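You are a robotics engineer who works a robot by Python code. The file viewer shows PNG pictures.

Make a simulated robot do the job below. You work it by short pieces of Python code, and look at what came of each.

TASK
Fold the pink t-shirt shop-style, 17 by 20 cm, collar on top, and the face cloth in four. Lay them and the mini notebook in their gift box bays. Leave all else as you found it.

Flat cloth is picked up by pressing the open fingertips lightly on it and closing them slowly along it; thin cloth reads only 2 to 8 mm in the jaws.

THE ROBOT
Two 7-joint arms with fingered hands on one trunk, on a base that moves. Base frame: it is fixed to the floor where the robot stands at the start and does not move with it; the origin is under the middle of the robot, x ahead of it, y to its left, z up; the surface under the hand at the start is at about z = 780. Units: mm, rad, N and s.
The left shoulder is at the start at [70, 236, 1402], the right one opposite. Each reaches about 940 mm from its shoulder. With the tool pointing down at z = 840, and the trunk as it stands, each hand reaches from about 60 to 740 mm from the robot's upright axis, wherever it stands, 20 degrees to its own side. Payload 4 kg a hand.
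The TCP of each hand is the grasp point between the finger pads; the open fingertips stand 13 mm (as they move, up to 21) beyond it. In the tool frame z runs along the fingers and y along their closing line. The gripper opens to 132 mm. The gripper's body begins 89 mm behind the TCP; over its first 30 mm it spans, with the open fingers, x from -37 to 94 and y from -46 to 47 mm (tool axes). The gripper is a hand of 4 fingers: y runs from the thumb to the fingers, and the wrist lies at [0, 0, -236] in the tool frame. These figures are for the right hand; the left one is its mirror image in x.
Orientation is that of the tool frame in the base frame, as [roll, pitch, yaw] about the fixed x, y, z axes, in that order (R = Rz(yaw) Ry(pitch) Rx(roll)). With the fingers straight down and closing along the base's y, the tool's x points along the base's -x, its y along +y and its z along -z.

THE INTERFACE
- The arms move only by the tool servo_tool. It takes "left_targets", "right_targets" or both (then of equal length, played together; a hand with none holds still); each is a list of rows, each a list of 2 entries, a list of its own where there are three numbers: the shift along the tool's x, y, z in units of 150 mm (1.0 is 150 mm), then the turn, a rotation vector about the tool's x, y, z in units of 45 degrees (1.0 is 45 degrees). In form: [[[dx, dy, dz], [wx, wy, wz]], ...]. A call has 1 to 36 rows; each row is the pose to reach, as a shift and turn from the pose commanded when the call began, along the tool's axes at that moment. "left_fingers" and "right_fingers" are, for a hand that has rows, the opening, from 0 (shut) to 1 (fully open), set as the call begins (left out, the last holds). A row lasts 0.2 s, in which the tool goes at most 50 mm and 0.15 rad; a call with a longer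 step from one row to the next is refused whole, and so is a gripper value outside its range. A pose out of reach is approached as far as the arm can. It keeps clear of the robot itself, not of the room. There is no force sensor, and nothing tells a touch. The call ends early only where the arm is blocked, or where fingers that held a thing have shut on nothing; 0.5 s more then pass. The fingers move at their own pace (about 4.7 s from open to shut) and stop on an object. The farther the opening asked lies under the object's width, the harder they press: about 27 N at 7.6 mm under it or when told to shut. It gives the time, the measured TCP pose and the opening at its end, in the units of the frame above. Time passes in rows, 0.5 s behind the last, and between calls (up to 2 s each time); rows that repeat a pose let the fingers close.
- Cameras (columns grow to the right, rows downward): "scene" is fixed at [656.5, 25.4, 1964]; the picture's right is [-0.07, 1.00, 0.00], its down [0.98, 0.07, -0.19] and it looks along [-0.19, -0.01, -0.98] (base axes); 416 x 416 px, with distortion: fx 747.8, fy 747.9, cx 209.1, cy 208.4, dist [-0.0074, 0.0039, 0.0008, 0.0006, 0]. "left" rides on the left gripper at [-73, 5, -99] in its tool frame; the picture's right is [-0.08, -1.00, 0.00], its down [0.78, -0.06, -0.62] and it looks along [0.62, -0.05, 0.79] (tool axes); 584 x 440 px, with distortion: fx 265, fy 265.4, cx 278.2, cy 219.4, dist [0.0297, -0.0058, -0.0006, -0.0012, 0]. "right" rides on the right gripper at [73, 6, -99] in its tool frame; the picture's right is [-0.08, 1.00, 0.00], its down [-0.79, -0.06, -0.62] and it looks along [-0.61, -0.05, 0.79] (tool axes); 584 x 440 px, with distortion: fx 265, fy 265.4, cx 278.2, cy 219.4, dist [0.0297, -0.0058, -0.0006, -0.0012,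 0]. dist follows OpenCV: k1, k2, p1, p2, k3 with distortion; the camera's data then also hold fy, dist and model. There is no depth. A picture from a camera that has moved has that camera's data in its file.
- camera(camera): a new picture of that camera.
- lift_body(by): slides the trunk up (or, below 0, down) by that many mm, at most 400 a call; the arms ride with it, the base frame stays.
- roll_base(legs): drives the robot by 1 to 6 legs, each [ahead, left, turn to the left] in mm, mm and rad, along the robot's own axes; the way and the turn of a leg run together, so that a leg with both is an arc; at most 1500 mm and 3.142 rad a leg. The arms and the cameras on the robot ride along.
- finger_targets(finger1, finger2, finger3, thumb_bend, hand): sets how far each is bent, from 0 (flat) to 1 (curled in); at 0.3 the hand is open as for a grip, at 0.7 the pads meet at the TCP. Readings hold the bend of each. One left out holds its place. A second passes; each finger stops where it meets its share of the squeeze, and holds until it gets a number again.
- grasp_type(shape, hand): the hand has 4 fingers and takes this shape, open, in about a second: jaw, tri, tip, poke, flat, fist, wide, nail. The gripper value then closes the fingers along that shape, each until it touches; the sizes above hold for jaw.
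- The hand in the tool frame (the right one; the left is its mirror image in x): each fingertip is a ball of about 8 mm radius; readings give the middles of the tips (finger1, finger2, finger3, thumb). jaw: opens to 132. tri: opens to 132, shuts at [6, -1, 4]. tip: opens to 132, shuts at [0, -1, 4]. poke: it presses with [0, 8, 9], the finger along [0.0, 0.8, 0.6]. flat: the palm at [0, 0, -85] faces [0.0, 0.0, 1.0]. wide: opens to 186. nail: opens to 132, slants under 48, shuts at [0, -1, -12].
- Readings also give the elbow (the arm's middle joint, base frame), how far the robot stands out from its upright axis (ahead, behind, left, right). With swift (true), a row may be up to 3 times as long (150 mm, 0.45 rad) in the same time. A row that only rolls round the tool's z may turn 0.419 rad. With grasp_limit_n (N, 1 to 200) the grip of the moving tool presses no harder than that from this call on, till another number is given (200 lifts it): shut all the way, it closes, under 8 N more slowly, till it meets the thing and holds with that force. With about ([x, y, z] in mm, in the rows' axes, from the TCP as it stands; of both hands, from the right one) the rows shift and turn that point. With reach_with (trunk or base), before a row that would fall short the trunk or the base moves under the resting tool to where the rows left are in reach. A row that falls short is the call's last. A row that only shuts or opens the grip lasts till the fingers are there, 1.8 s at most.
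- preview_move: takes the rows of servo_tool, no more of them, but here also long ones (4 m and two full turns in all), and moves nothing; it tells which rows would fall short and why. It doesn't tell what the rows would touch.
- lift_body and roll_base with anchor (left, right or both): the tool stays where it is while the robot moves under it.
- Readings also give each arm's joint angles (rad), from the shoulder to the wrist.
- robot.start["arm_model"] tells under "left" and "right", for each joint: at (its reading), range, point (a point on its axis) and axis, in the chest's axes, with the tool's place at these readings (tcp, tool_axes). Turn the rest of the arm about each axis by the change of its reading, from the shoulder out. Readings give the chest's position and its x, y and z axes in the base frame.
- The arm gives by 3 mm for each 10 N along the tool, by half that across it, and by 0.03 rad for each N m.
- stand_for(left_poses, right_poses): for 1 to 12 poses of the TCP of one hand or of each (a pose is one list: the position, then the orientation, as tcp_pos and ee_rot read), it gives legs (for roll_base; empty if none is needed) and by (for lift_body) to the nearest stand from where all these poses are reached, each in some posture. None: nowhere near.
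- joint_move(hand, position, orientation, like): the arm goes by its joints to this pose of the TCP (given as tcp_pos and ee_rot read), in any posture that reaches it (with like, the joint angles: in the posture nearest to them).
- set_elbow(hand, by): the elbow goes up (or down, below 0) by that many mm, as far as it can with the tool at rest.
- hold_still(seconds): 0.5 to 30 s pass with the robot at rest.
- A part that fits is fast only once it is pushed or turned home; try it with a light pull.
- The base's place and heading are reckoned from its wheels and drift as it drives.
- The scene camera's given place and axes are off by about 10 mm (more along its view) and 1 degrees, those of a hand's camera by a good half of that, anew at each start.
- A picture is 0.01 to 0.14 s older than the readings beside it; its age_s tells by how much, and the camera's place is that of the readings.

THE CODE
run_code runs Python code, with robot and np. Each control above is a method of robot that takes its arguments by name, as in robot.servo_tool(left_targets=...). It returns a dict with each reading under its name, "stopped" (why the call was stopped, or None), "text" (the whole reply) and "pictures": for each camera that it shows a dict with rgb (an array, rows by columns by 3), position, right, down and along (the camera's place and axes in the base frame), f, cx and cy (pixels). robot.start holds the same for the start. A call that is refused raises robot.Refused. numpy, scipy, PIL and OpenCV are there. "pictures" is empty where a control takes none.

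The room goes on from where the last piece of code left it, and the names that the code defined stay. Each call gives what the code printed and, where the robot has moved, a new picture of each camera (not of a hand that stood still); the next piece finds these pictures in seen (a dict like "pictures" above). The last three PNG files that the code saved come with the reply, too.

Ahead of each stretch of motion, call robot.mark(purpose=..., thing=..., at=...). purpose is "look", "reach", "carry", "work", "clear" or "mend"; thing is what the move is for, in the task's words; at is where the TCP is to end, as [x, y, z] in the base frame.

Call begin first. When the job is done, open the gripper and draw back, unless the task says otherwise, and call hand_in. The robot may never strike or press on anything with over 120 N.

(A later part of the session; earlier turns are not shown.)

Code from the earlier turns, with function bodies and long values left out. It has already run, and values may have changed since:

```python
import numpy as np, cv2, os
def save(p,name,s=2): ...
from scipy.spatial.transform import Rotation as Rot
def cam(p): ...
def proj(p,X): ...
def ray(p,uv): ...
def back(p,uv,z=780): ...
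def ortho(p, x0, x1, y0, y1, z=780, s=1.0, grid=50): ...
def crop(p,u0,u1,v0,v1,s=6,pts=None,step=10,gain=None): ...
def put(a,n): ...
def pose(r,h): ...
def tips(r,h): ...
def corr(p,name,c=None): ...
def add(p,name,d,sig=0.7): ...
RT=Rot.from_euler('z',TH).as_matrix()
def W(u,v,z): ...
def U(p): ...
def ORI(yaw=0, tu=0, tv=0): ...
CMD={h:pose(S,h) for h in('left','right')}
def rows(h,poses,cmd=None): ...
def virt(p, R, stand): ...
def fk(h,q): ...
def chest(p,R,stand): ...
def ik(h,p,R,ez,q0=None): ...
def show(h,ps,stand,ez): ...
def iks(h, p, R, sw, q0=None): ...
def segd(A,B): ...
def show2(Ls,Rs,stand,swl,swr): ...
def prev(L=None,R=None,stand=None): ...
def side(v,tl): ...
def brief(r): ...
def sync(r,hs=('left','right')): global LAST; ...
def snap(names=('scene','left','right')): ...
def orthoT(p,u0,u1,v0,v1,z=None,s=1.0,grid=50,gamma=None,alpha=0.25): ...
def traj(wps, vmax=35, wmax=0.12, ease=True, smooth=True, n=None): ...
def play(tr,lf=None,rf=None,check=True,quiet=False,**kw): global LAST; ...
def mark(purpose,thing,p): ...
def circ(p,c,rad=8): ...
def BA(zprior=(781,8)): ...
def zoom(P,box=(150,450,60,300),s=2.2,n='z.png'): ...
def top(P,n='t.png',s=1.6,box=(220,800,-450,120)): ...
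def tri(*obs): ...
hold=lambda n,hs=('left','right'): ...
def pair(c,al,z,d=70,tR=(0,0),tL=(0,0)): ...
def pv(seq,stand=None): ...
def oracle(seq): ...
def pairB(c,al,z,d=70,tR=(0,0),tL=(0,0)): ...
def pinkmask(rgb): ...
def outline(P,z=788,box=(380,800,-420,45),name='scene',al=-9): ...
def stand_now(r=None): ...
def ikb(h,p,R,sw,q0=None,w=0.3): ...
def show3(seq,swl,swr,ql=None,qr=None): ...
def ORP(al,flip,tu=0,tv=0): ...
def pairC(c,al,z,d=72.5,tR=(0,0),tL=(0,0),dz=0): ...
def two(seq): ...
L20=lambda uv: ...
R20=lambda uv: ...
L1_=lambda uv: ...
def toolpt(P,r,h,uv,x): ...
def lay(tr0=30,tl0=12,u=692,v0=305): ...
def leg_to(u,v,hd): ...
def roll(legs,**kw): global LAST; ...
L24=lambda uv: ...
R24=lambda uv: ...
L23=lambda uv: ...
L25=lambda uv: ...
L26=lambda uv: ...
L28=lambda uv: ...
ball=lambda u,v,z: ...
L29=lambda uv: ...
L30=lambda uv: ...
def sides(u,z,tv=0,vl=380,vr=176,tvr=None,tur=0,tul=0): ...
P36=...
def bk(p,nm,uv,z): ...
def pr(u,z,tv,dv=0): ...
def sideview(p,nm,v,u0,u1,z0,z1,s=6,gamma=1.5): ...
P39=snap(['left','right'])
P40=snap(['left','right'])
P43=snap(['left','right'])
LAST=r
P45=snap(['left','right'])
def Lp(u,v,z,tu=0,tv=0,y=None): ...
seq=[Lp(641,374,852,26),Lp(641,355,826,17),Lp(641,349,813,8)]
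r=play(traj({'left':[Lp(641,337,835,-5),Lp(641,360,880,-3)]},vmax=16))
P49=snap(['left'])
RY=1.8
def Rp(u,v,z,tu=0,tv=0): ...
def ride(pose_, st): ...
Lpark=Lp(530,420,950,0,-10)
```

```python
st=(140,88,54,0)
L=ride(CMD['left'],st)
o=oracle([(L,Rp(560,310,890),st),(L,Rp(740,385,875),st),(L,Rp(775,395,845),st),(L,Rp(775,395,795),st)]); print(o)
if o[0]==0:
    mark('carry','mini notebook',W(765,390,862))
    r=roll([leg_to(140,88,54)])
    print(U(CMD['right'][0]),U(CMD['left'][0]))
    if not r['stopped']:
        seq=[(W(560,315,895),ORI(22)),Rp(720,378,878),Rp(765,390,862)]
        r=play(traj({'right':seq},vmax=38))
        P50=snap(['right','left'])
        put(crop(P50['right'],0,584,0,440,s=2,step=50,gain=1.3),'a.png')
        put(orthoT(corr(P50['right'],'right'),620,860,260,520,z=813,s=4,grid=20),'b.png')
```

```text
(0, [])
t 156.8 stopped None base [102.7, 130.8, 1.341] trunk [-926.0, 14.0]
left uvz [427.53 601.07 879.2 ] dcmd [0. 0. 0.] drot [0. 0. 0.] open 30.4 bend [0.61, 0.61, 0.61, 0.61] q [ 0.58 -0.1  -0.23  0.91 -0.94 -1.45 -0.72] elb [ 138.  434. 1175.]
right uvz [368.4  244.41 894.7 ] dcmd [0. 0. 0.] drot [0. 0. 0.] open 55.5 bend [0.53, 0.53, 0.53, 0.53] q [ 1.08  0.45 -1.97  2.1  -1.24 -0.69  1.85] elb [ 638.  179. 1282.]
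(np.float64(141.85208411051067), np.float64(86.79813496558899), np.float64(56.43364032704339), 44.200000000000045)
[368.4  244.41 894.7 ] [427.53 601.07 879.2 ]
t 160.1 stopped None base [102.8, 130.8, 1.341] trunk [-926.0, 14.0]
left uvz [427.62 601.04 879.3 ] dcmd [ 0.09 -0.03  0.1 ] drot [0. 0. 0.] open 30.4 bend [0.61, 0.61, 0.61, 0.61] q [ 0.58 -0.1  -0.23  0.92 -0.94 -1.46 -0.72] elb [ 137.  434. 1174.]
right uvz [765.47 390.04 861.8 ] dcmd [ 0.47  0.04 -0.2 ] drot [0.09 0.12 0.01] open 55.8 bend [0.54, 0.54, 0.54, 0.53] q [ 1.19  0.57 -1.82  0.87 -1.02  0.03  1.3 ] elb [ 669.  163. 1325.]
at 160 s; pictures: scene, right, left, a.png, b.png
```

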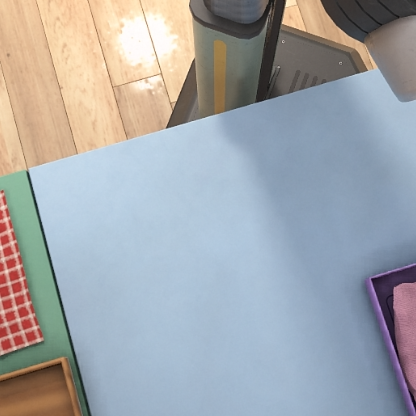

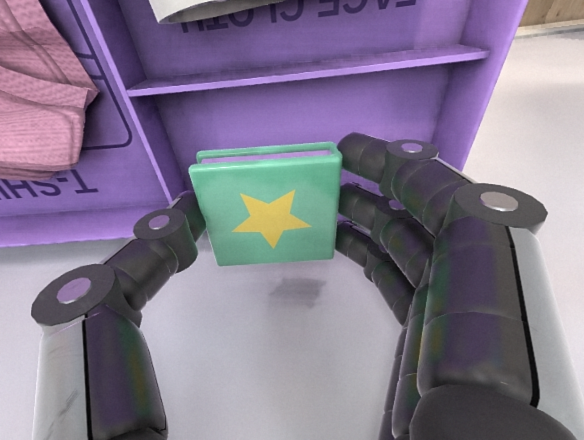

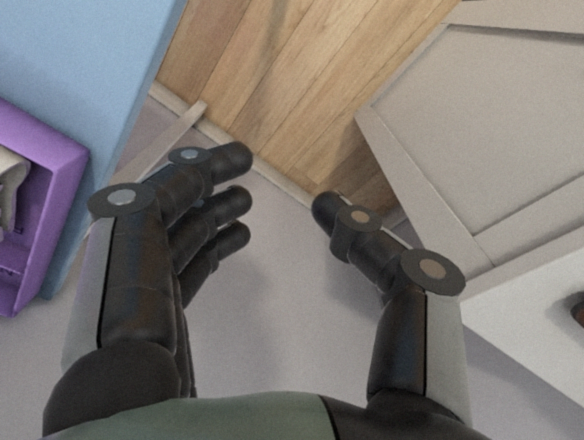

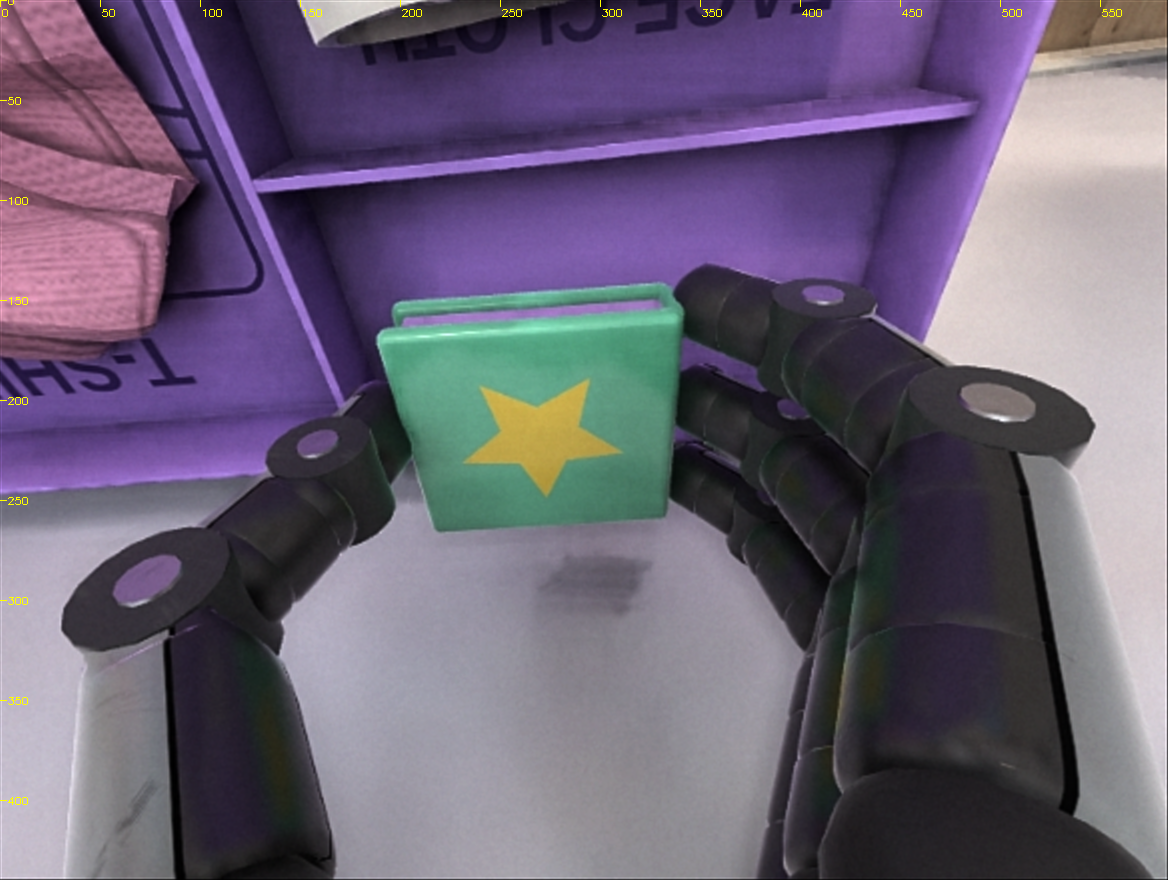

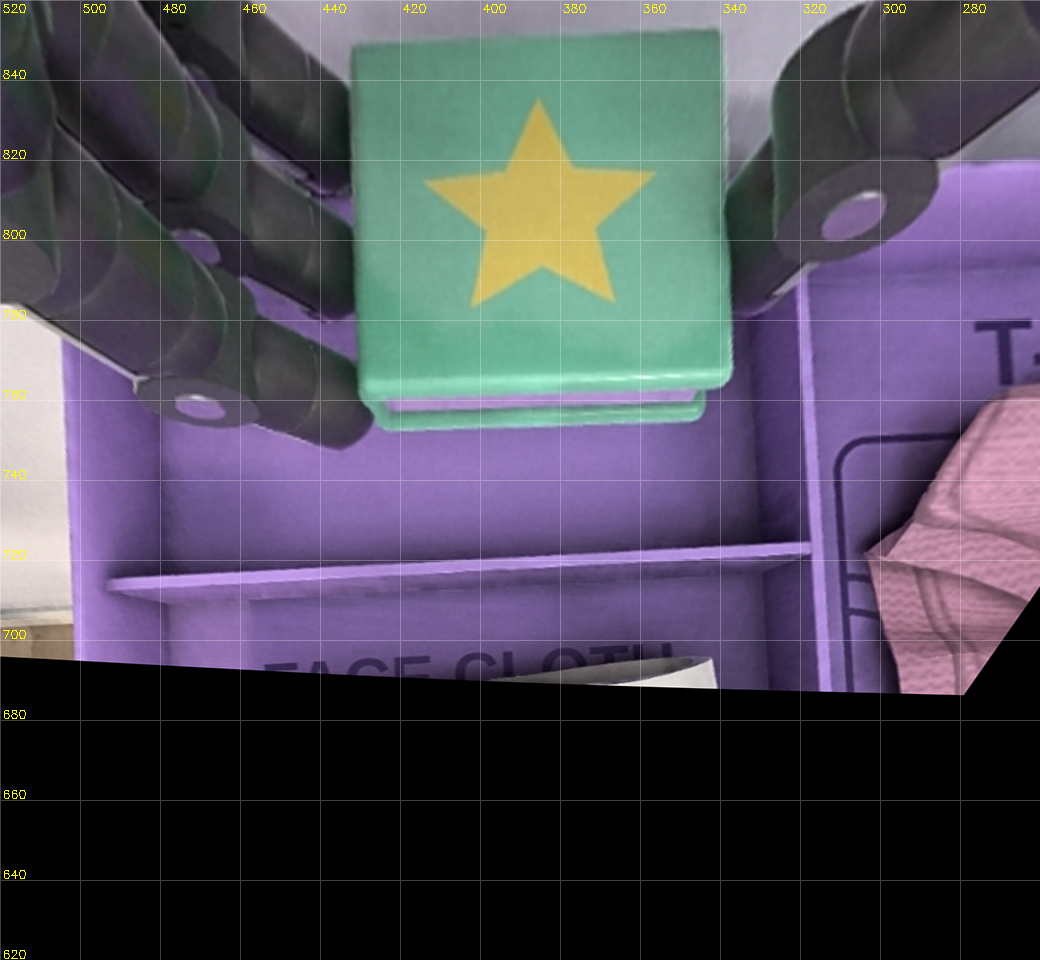

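```python
RY=2.8
seq=[Rp(762,403,845),Rp(762,404,815),Rp(762,404,800.5)]
mark('carry','mini notebook',seq[-1][0])
r=play(traj({'right':seq},vmax=12))
print(r['right_fingertips'])
P51=snap(['right'])
put(crop(P51['right'],0,584,0,440,s=2,step=50,gain=1.3),'a.png')
```

```text
t 162.3 stopped None base [102.8, 130.8, 1.341] trunk [-926.0, 14.0]
left uvz [427.46 600.89 879.4 ] dcmd [-0.07 -0.19  0.2 ] drot [0. 0. 0.] open 30.4 bend [0.61, 0.61, 0.61, 0.61] q [ 0.58 -0.1  -0.22  0.92 -0.94 -1.46 -0.72] elb [ 138.  433. 1173.]
right uvz [764.04 406.58 799.  ] dcmd [ 2.04  2.58 -1.5 ] drot [ 0.04 -0.06 -0.02] open 55.8 bend [0.54, 0.54, 0.54, 0.53] q [ 1.07  0.25 -2.    0.3  -0.9   0.32  1.21] elb [ 588.  228. 1268.]
[[23.2, 35.0, 5.5], [0.1, 35.2, 4.9], [-22.7, 34.4, 4.2], [1.2, -38.4, 3.4]]
at 162 s; pictures: scene, right, a.png
```

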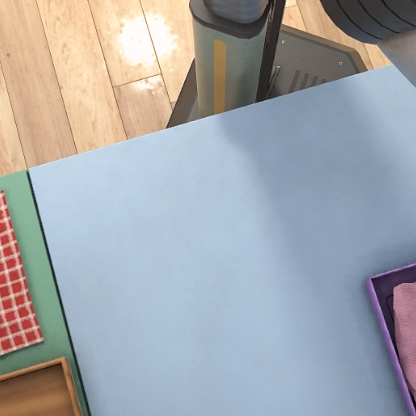

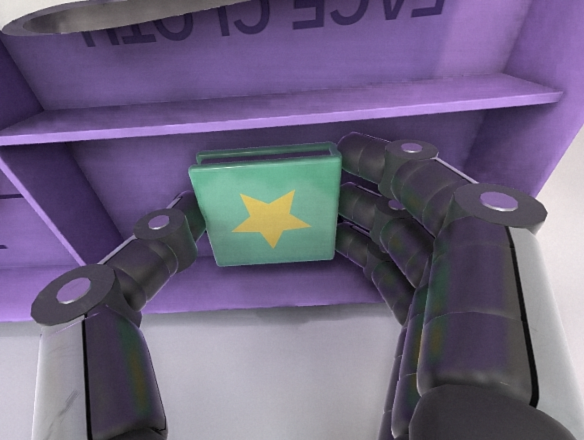

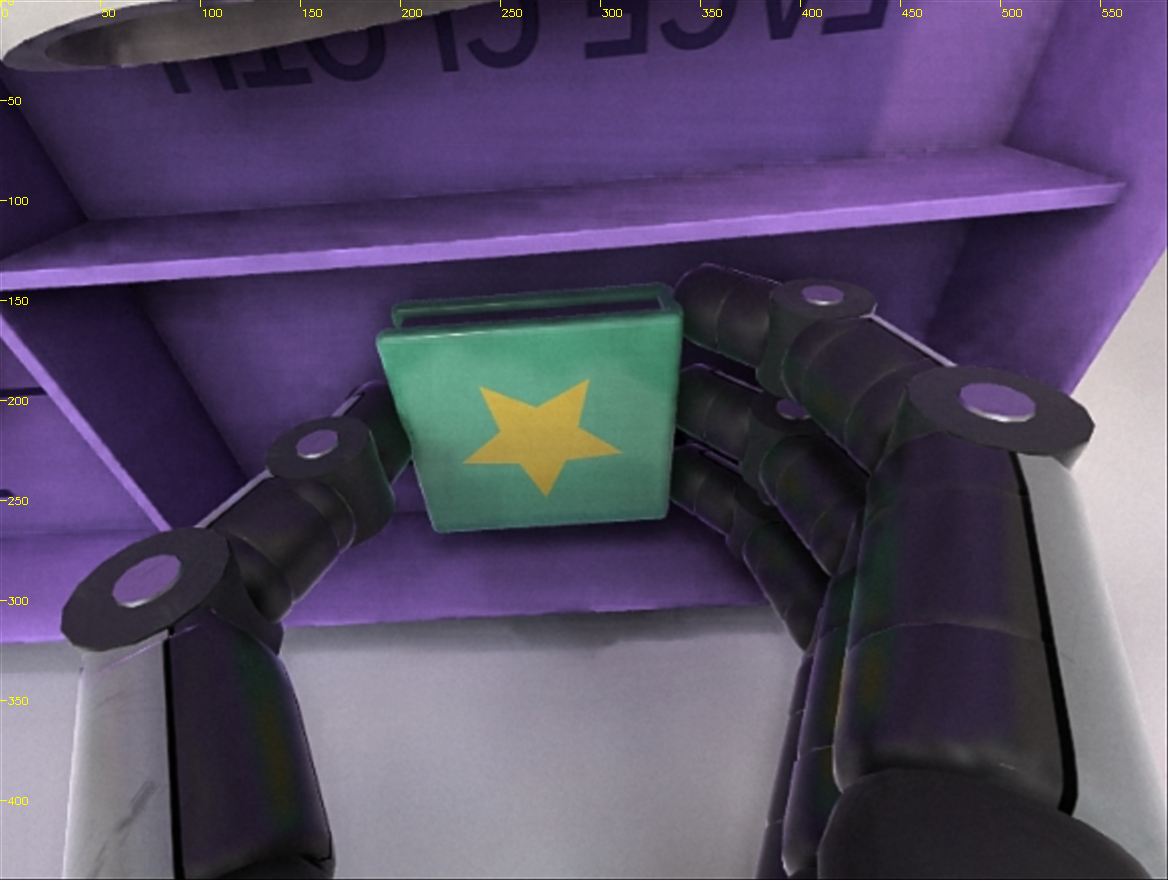

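```python
put(np.vstack([crop(P50['right'],160,440,0,70,s=4,step=10,gain=1.0),crop(P51['right'],70,350,0,70,s=4,step=10)]),'a.png')
print('H foot',tri((P50['right'],'right',(186,32)),(P51['right'],'right',(91,46))))
print('E foot',tri((P50['right'],'right',(319,17)),(P51['right'],'right',(293,28))))
print('div foot',tri((P50['right'],'right',(460,43.5)),(P51['right'],'right',(501,72))))
print('div top',tri((P50['right'],'right',(489,50)),(P51['right'],'right',(562,92))))
print('nb bottom near edge',bk(P51['right'],'right',(265,146.5),783),bk(P43['right'],'right',(265,146),780), U(pose(LAST,'right')[0]))
```

```text
H foot (array([700.23, 347.2 , 789.55]), np.float64(0.0))
E foot (array([696.26, 414.93, 799.25]), np.float64(0.3))
div foot (array([713.27, 498.44, 778.08]), np.float64(0.4))
div top (array([712.84, 493.31, 812.53]), np.float64(0.4))
nb bottom near edge [739.2 403.4 783. ] [286.1  93.4 780. ] [764.04 406.58 799.  ]
at 162 s; pictures: a.png
```

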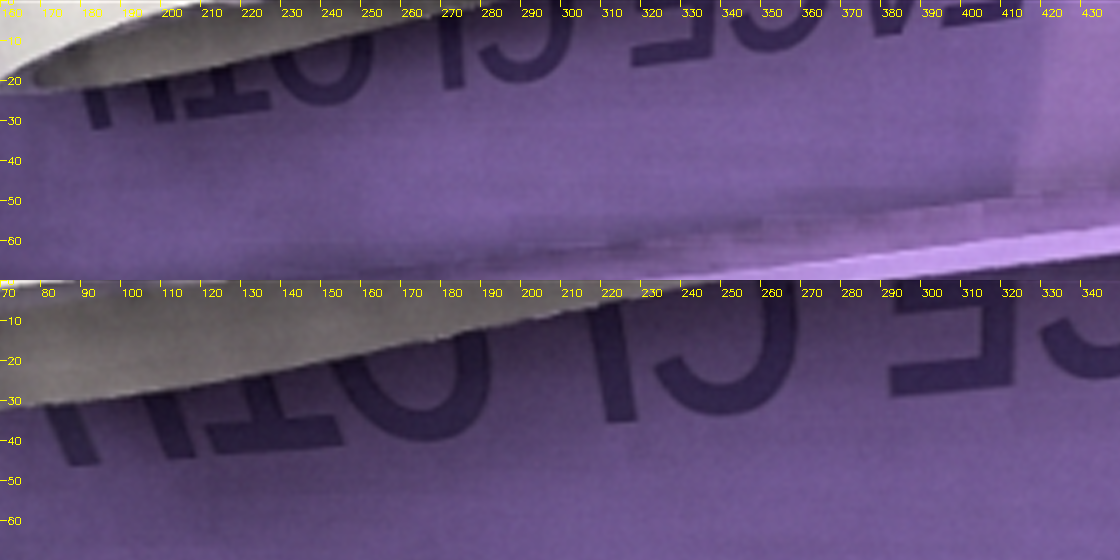

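```python
for z in (776,780,783,786,790):
    a=np.linalg.norm(bk(P50['right'],'right',(182.3,32.2),z)-bk(P50['right'],'right',(338.5,14.3),z))
    b=np.linalg.norm(bk(P51['right'],'right',(87,46.5),z)-bk(P51['right'],'right',(323.5,25.7),z))
    print(z,round(a,2),round(b,2))
```

```text
776 87.21 89.52
780 85.41 86.62
783 84.01 84.42
786 82.61 82.22
790 80.71 79.21
at 162 s; pictures: none, as the robot has not moved
```

```python
mark('clear','mini notebook',W(625,370,945))
r=play(hold(2,('right',)),rf=0.6)
if r['right_opening']>70:
    r=play(traj({'right':[Rp(762,404,835),Rp(745,400,880),Rp(625,370,945)]},vmax=28))
    P52=snap(['right','left'])
    put(crop(P52['right'],0,584,0,440,s=2,step=50,gain=1.3),'a.png')
    put(orthoT(corr(P52['right'],'right'),540,840,40,520,z=805,s=2.5,grid=20,gamma=1.3),'b.png')
```

```text
t 164.0 stopped None base [102.8, 130.8, 1.341] trunk [-926.0, 14.0]
left uvz [427.59 600.94 879.3 ] dcmd [ 0.06 -0.13  0.1 ] drot [0. 0. 0.] open 30.4 bend [0.61, 0.61, 0.61, 0.61] q [ 0.58 -0.1  -0.22  0.92 -0.94 -1.46 -0.72] elb [ 138.  433. 1173.]
right uvz [764.23 406.51 799.3 ] dcmd [ 2.23  2.51 -1.2 ] drot [ 0.03  0.   -0.02] open 78.4 bend [0.46, 0.46, 0.47, 0.46] q [ 1.07  0.25 -2.01  0.3  -0.9   0.32  1.21] elb [ 588.  228. 1268.]
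t 166.4 stopped None base [102.8, 130.8, 1.341] trunk [-926.0, 14.0]
left uvz [427.78 600.87 879.3 ] dcmd [ 0.25 -0.2   0.1 ] drot [0. 0. 0.] open 30.4 bend [0.61, 0.61, 0.61, 0.61] q [ 0.58 -0.1  -0.23  0.92 -0.94 -1.45 -0.72] elb [ 138.  434. 1175.]
right uvz [625.14 369.89 945.1 ] dcmd [ 0.14 -0.11  0.1 ] drot [-0.2  -0.18 -0.02] open 78.7 bend [0.46, 0.46, 0.47, 0.46] q [ 1.28  0.74 -1.74  1.62 -1.22 -0.24  1.79] elb [ 699.  116. 1362.]
at 166 s; pictures: scene, right, a.png, b.png
```

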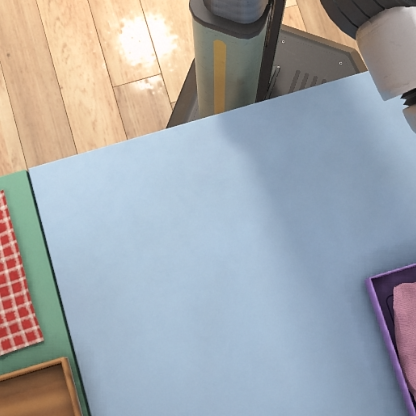

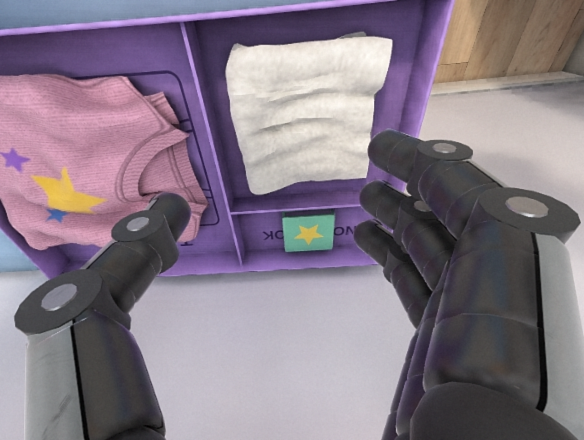

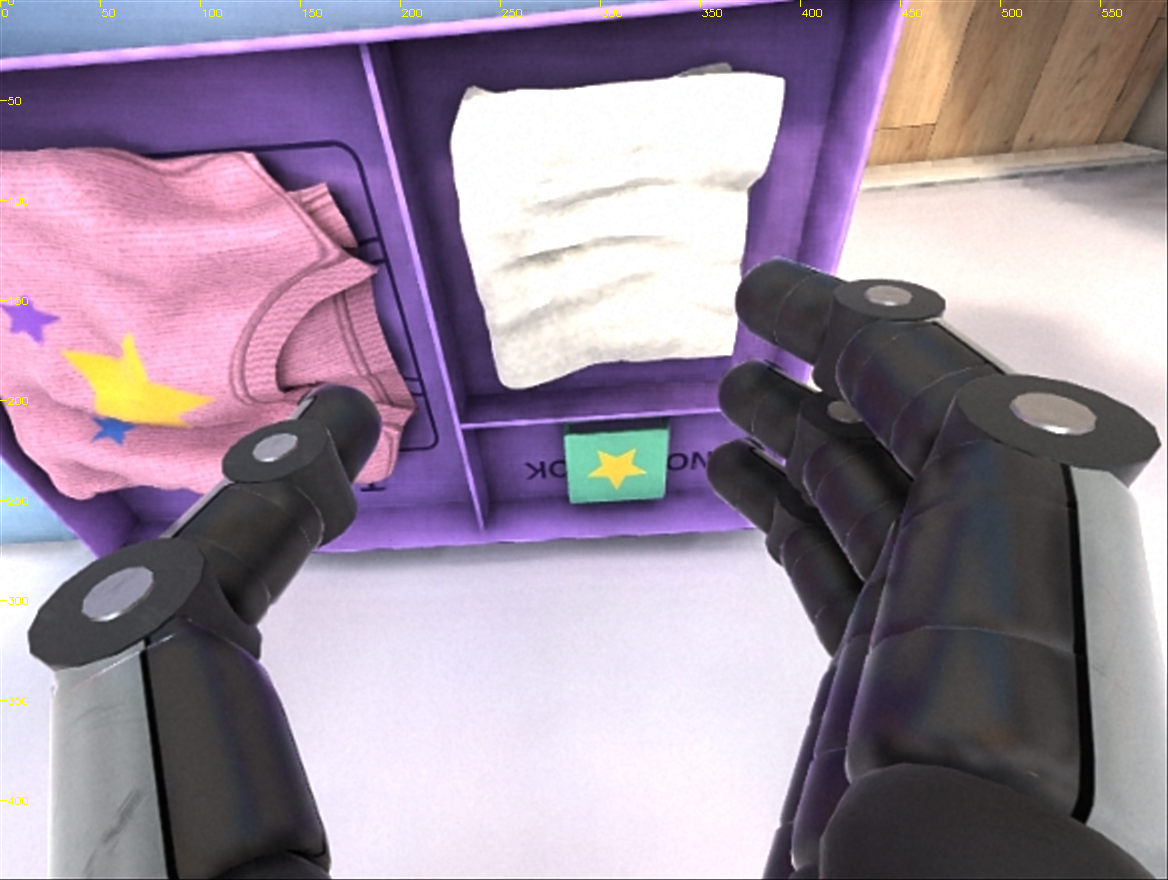

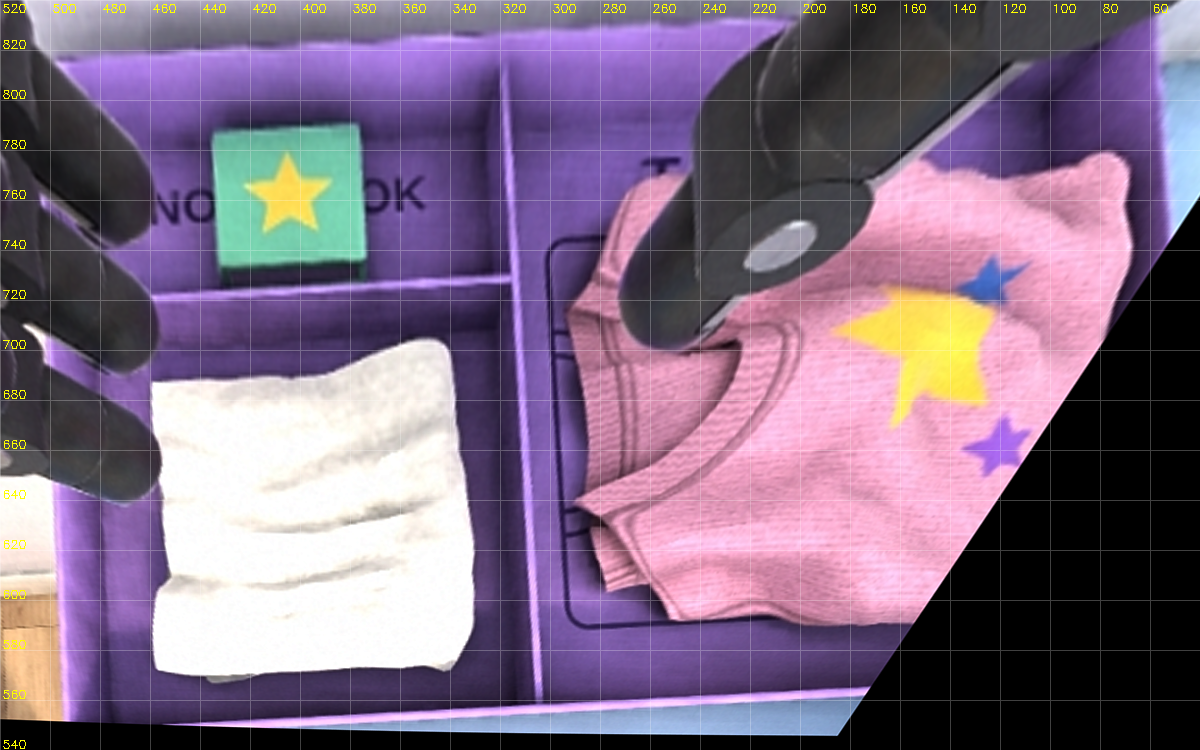

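```python
mark('clear','pink t-shirt',W(650,185,985))
r=play(traj({'right':[Rp(650,185,985)]},vmax=35),rf=1.0)
P53=snap(['right','scene'])
put(crop(P53['right'],100,460,0,300,s=3,step=20,gain=1.3),'a.png')
put(orthoT(corr(P53['right'],'right'),540,840,20,340,z=805,s=3.5,grid=20,gamma=1.3),'b.png')
```

```text
t 168.6 stopped None base [102.8, 130.8, 1.341] trunk [-926.0, 14.0]
left uvz [427.66 601.13 879.4 ] dcmd [0.13 0.06 0.2 ] drot [0. 0. 0.] open 30.4 bend [0.61, 0.61, 0.61, 0.61] q [ 0.58 -0.09 -0.23  0.91 -0.94 -1.45 -0.72] elb [ 137.  434. 1175.]
right uvz [649.71 184.93 984.6 ] dcmd [-0.29 -0.07 -0.4 ] drot [0.09 0.12 0.21] open 132.1 bend [0.3, 0.3, 0.3, 0.29] q [ 1.28  1.31 -1.76  2.11 -1.19 -0.3   1.68] elb [ 712.  -71. 1406.]
at 169 s; pictures: scene, right, a.png, b.png
```

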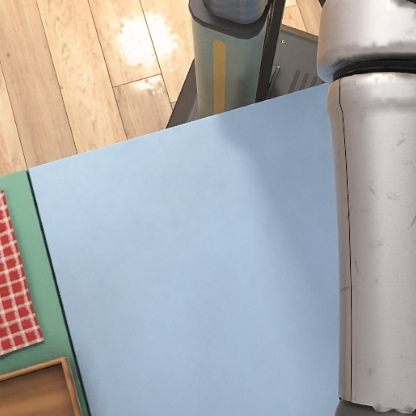

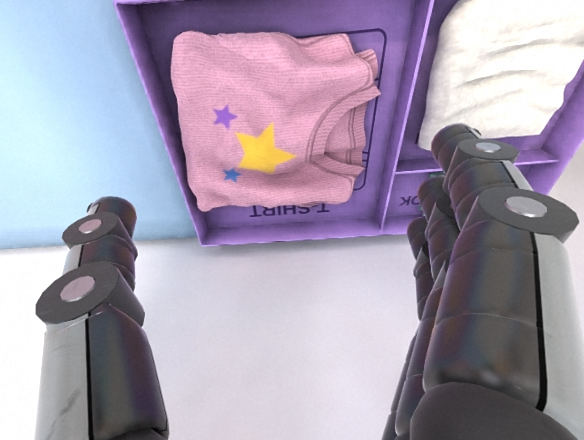

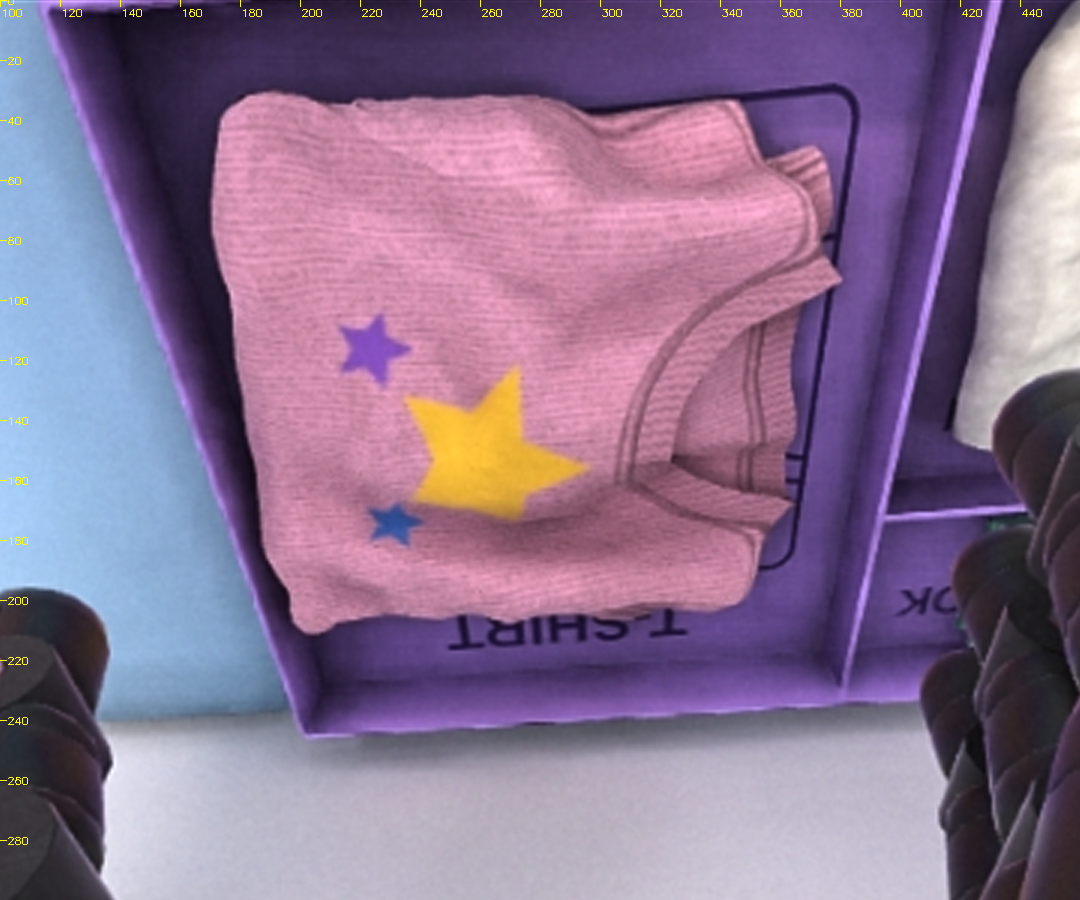

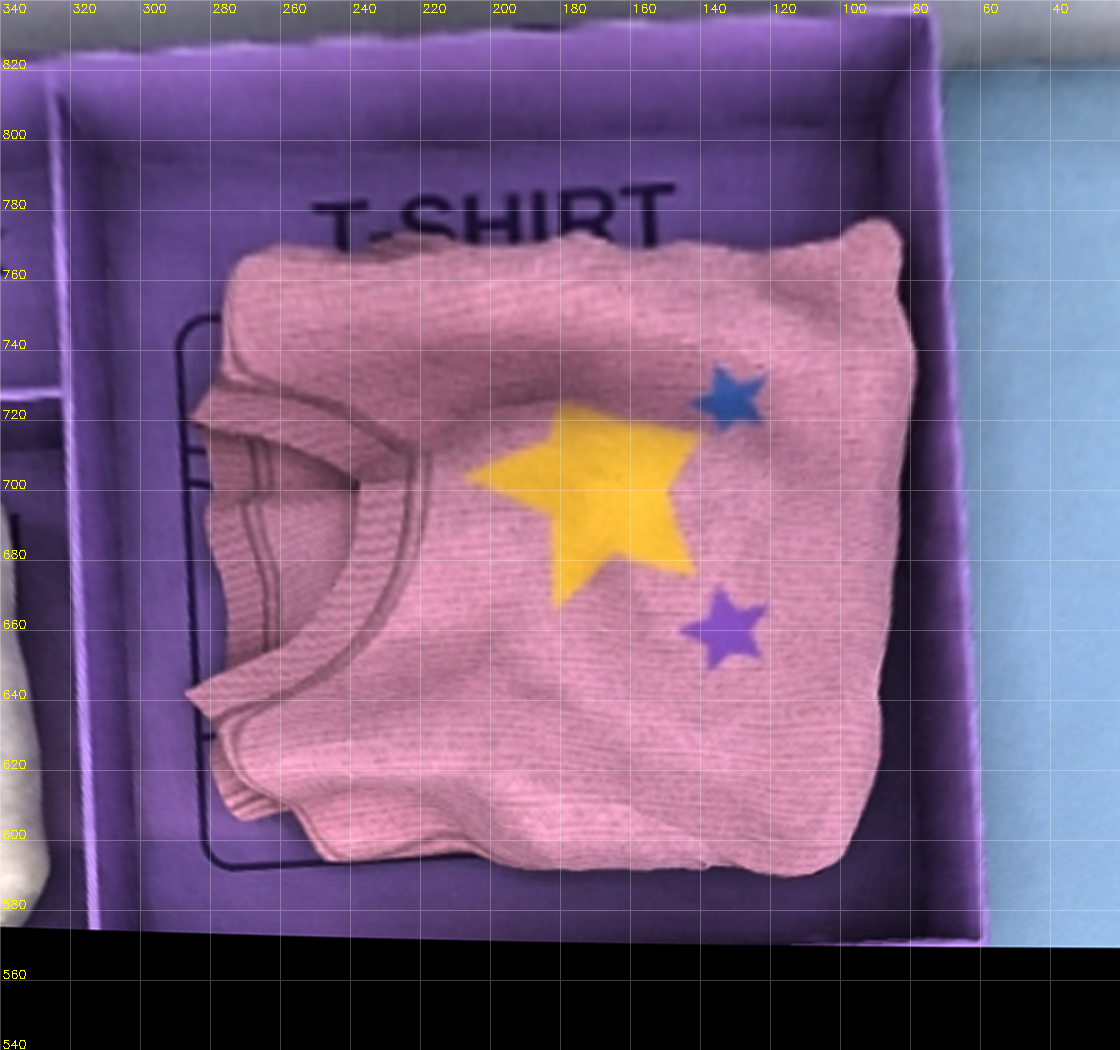

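```python
from scipy.ndimage import uniform_filter as uf, gaussian_filter as gf
def sweep(pa,pb,u0,u1,v0,v1,zs,win=15):
    best=None
    S=[]
    for z in zs:
        A=orthoT(pa,u0,u1,v0,v1,z=z,s=1,grid=0).astype(float).mean(2); B=orthoT(pb,u0,u1,v0,v1,z=z,s=1,grid=0).astype(float).mean(2)
        A=gf(A,0.8)-gf(A,5); B=gf(B,0.8)-gf(B,5)
        S.append(uf(A*B,win)/np.sqrt(uf(A*A,win)*uf(B*B,win)+1e-3))
    S=np.array(S); return np.array(zs)[S.argmax(0)],S.max(0)
zs=np.arange(778,845,1.5)
Z,C=sweep(corr(P52['right'],'right'),corr(P53['right'],'right'),560,790,70,480,zs)
np.set_printoptions(linewidth=220)
vs=list(range(470,70,-20)); print('    ',vs)
for u in range(780,560,-15):
    print(u,' '.join(('%4d'%(Z[790-u,480-v]-784) if C[790-u,480-v]>0.6 else '   .') for v in vs))
put(crop(P52['right'],210,410,20,210,s=5,step=10,gain=3),'a.png')
put(crop(P52['left'],0,110,100,320,s=4,step=10,gain=0.8),'b.png')
```

```text
[470, 450, 430, 410, 390, 370, 350, 330, 310, 290, 270, 250, 230, 210, 190, 170, 150, 130, 110, 90]
780    .    .    .    .    .    .    1   27   28   55   28    .    .    .    .    .    .   22   19   28
765    .   42    .    .    .    .    1   25   30   31   37    .    .    .    .    .   13   27   27   34
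750    .    .    .    .    .   57   15   24   30   27    .    .    .    .    .   39   34   60   34   36
735   16    .    .    .    .   33   19   22   30    .    .    .    .    .   52   45   39   36   36   34
720    3    .    .   -3    .   19   24   24   30    3   60    .    .    .    .   30   34   27   28   30
705    .    7    .    .    .    .    .   24   30    .    .    .    .   12   34   36   37    .    .   27
690    .   18   16   19    .    .    .   19   30    .   16   21   37   43   51   45   43   37    .    9
675    .   24   30   31    .    .    .   19   31    3   12   31   37   42   45    .    .    .    .   -3
660   52    .   25   42   27   31   13   21   31    3    .   25   31   22    .    .   33    .    .    .
645    .   60    .   28   28   43   43   19   31    .   28   27   28   40   31   40   33    .    .    .
630    .   60   27   24   25   42   36   19   31    3   25   25   46    4   34   34    .    .    .    .
615    .   30   37   33   31   40   34   18   31    3    .   30   25   24   43   33    .    .    .    .
600   10    .    .   25   45   52    .   16   31    3   -1   15   -4   -6   51   24    9    .    .    .
585    .    .   -6   -6   -6   -4   19   15   31    .   -6    9   19    7    6    6   -6    0    .    .
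570   10    .    .    .    .   -6    3    .    .    .    .    .    .    .    .    .    .    .    .    .
at 169 s; pictures: a.png, b.png
```

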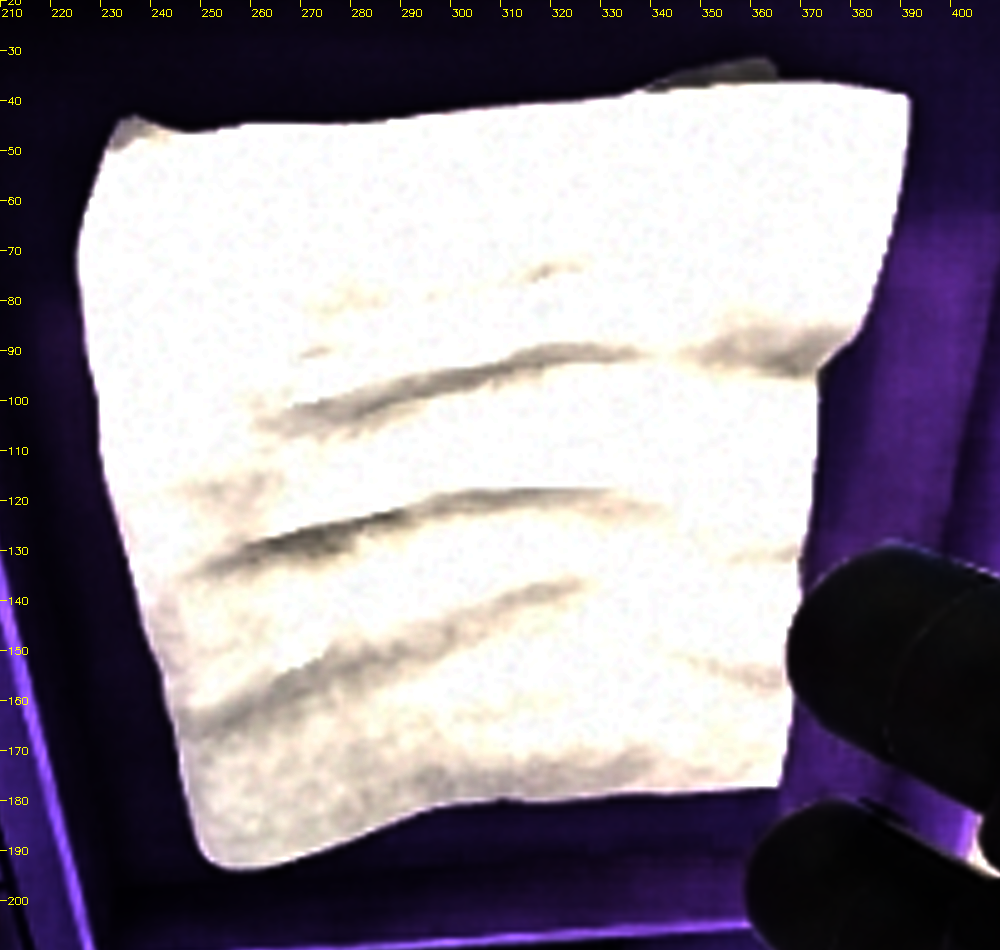

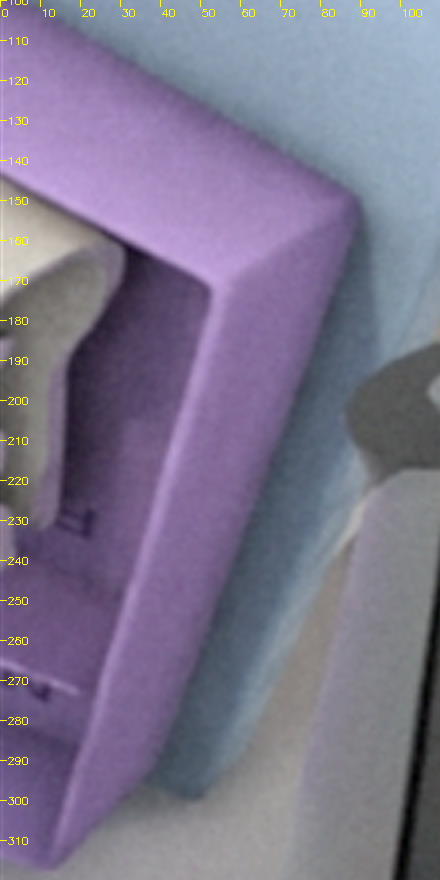

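```python
print('cloth near-left top',tri((P52['left'],'left',(30,162)),(P52['right'],'right',(392,39))))
print('cloth far-left top',tri((P52['left'],'left',(11,231)),(P52['right'],'right',(366,177))))
print('cloth notch',tri((P52['left'],'left',(16,191)),(P52['right'],'right',(374,94))))
print('rim corner',bk(P52['left'],'left',(54,172),821))
print('cloth far-right',tri((P53['right'],'right',(425,148)),(P52['right'],'right',(254,193))))
for nm,a,b in [('collar near tip',(381,93),(189,134)),('collar far tip',(365,167),(208,205)),('near shoulder',(346,33),(125,76)),('hem corner',(372,48),(163,91)),('far-right corner',(204,211),(42,250)),('star tip',(297,155),(105,199)),('neck',(324,152),(140,194))]:
    print(nm,tri((P53['right'],'right',a),(P52['right'],'right',b)))
put(crop(P53['right'],400,584,0,180,s=5,step=10,gain=2),'a.png')
```

```text
cloth near-left top (array([573.99, 461.28, 798.92]), np.float64(1.9))
cloth far-left top (array([692.83, 462.34, 789.23]), np.float64(3.5))
cloth notch (array([613.18, 457.25, 797.85]), np.float64(3.4))
rim corner [547.9 487.4 821. ]
cloth far-right (array([697.58, 345.13, 811.24]), np.float64(1.4))
collar near tip (array([641.89, 289.17, 800.05]), np.float64(1.0))
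collar far tip (array([724.43, 289.92, 795.3 ]), np.float64(0.3))
near shoulder (array([593.72, 248.45, 799.12]), np.float64(0.6))
hem corner (array([605.71, 274.36, 795.74]), np.float64(0.4))
far-right corner (array([768.61,  93.73, 817.01]), np.float64(0.0))
star tip (array([691.12, 205.99, 830.66]), np.float64(0.4))
neck (array([692.44, 234.72, 821.21]), np.float64(0.7))
at 169 s; pictures: a.png
```

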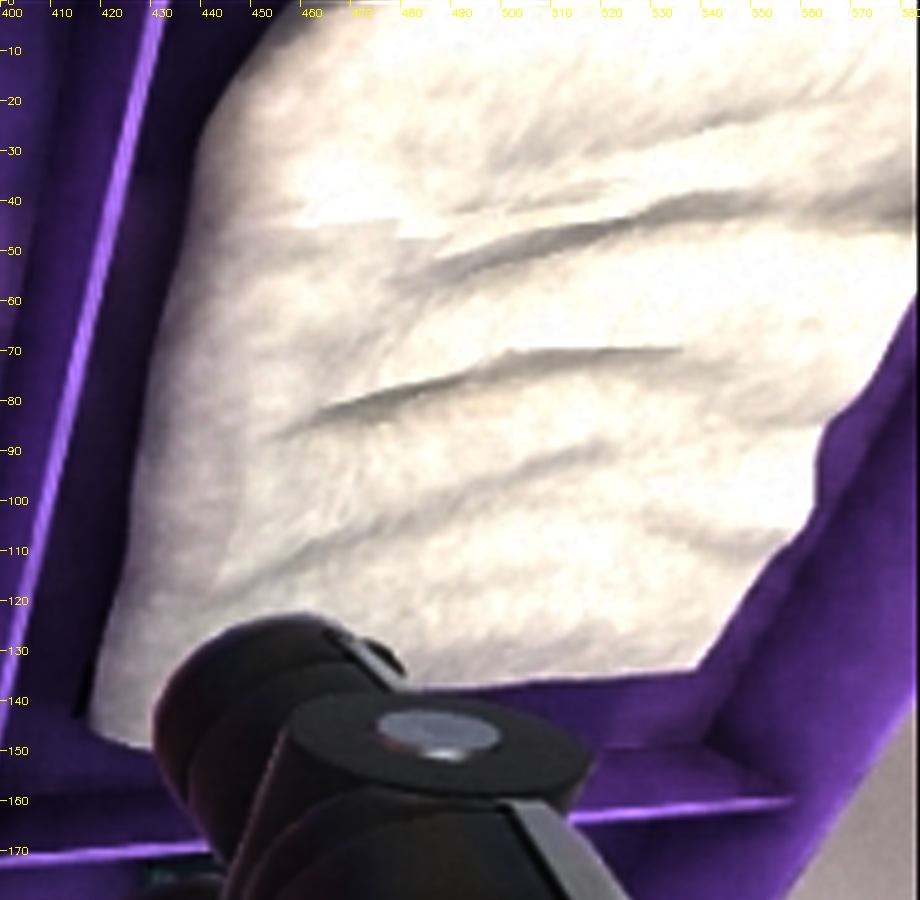

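```python
mark('clear','gift box',W(470,215,1000))
Lend=(CMD['left'][0]+RT@np.array([-25,-10,40.]),CMD['left'][1])
tr=traj(two([(Lend,Rp(470,215,1000))]),vmax=30)
r=play(tr,lf=1.0,rf=1.0)
P54=snap(['right','scene'])
put(crop(P54['right'],130,470,120,330,s=3,step=50,gain=1.3),'a.png')
```

```text
t 170.7 stopped None base [102.8, 130.8, 1.341] trunk [-926.0, 14.0]
left uvz [402.56 590.73 919.3 ] dcmd [ 0.03 -0.34  0.1 ] drot [-0.05 -0.03 -0.11] open 130.5 bend [0.3, 0.3, 0.3, 0.31] q [ 0.48 -0.2   0.02  1.15 -1.14 -1.72 -0.7 ] elb [ 143.  393. 1158.]
right uvz [ 469.88  214.89 1000.  ] dcmd [-0.12 -0.11  0.  ] drot [-0.09 -0.    0.1 ] open 132.1 bend [0.3, 0.3, 0.3, 0.29] q [ 1.43  0.82 -2.01  2.42 -1.27 -0.47  2.48] elb [ 712.   97. 1397.]
at 171 s; pictures: scene, right, left, a.png
```

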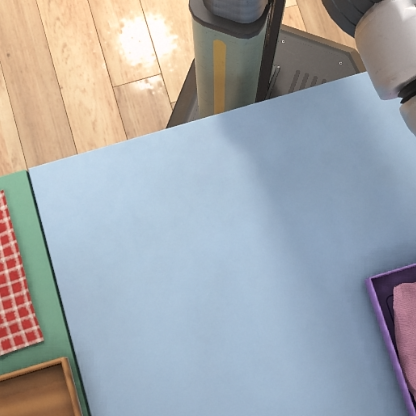

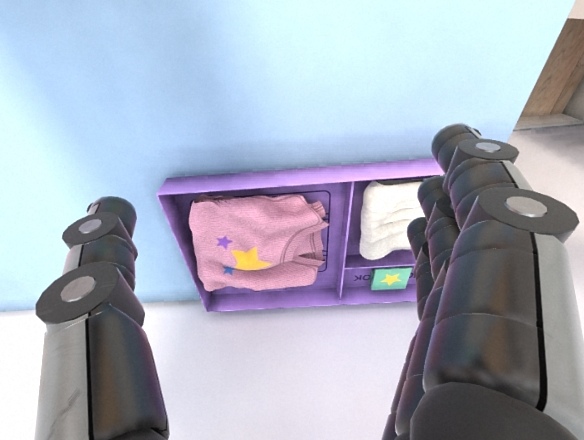

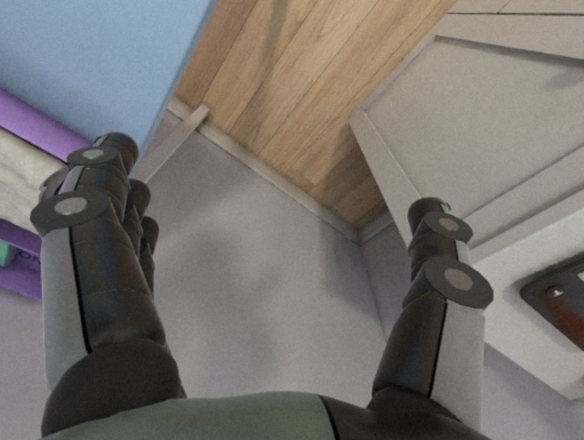

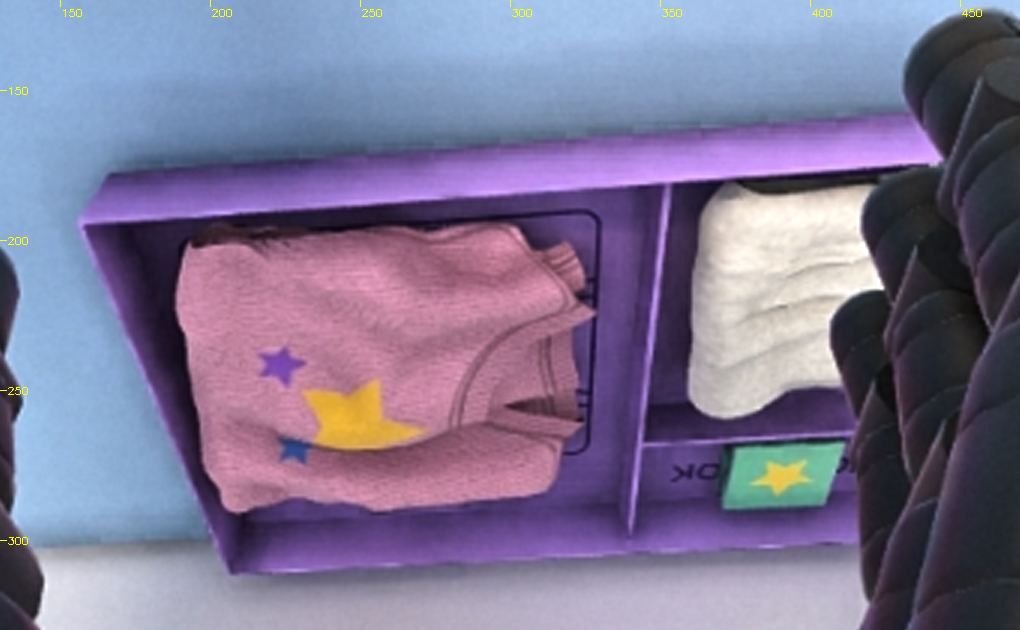

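Request:
hand_in()

```text
Handed in.
```

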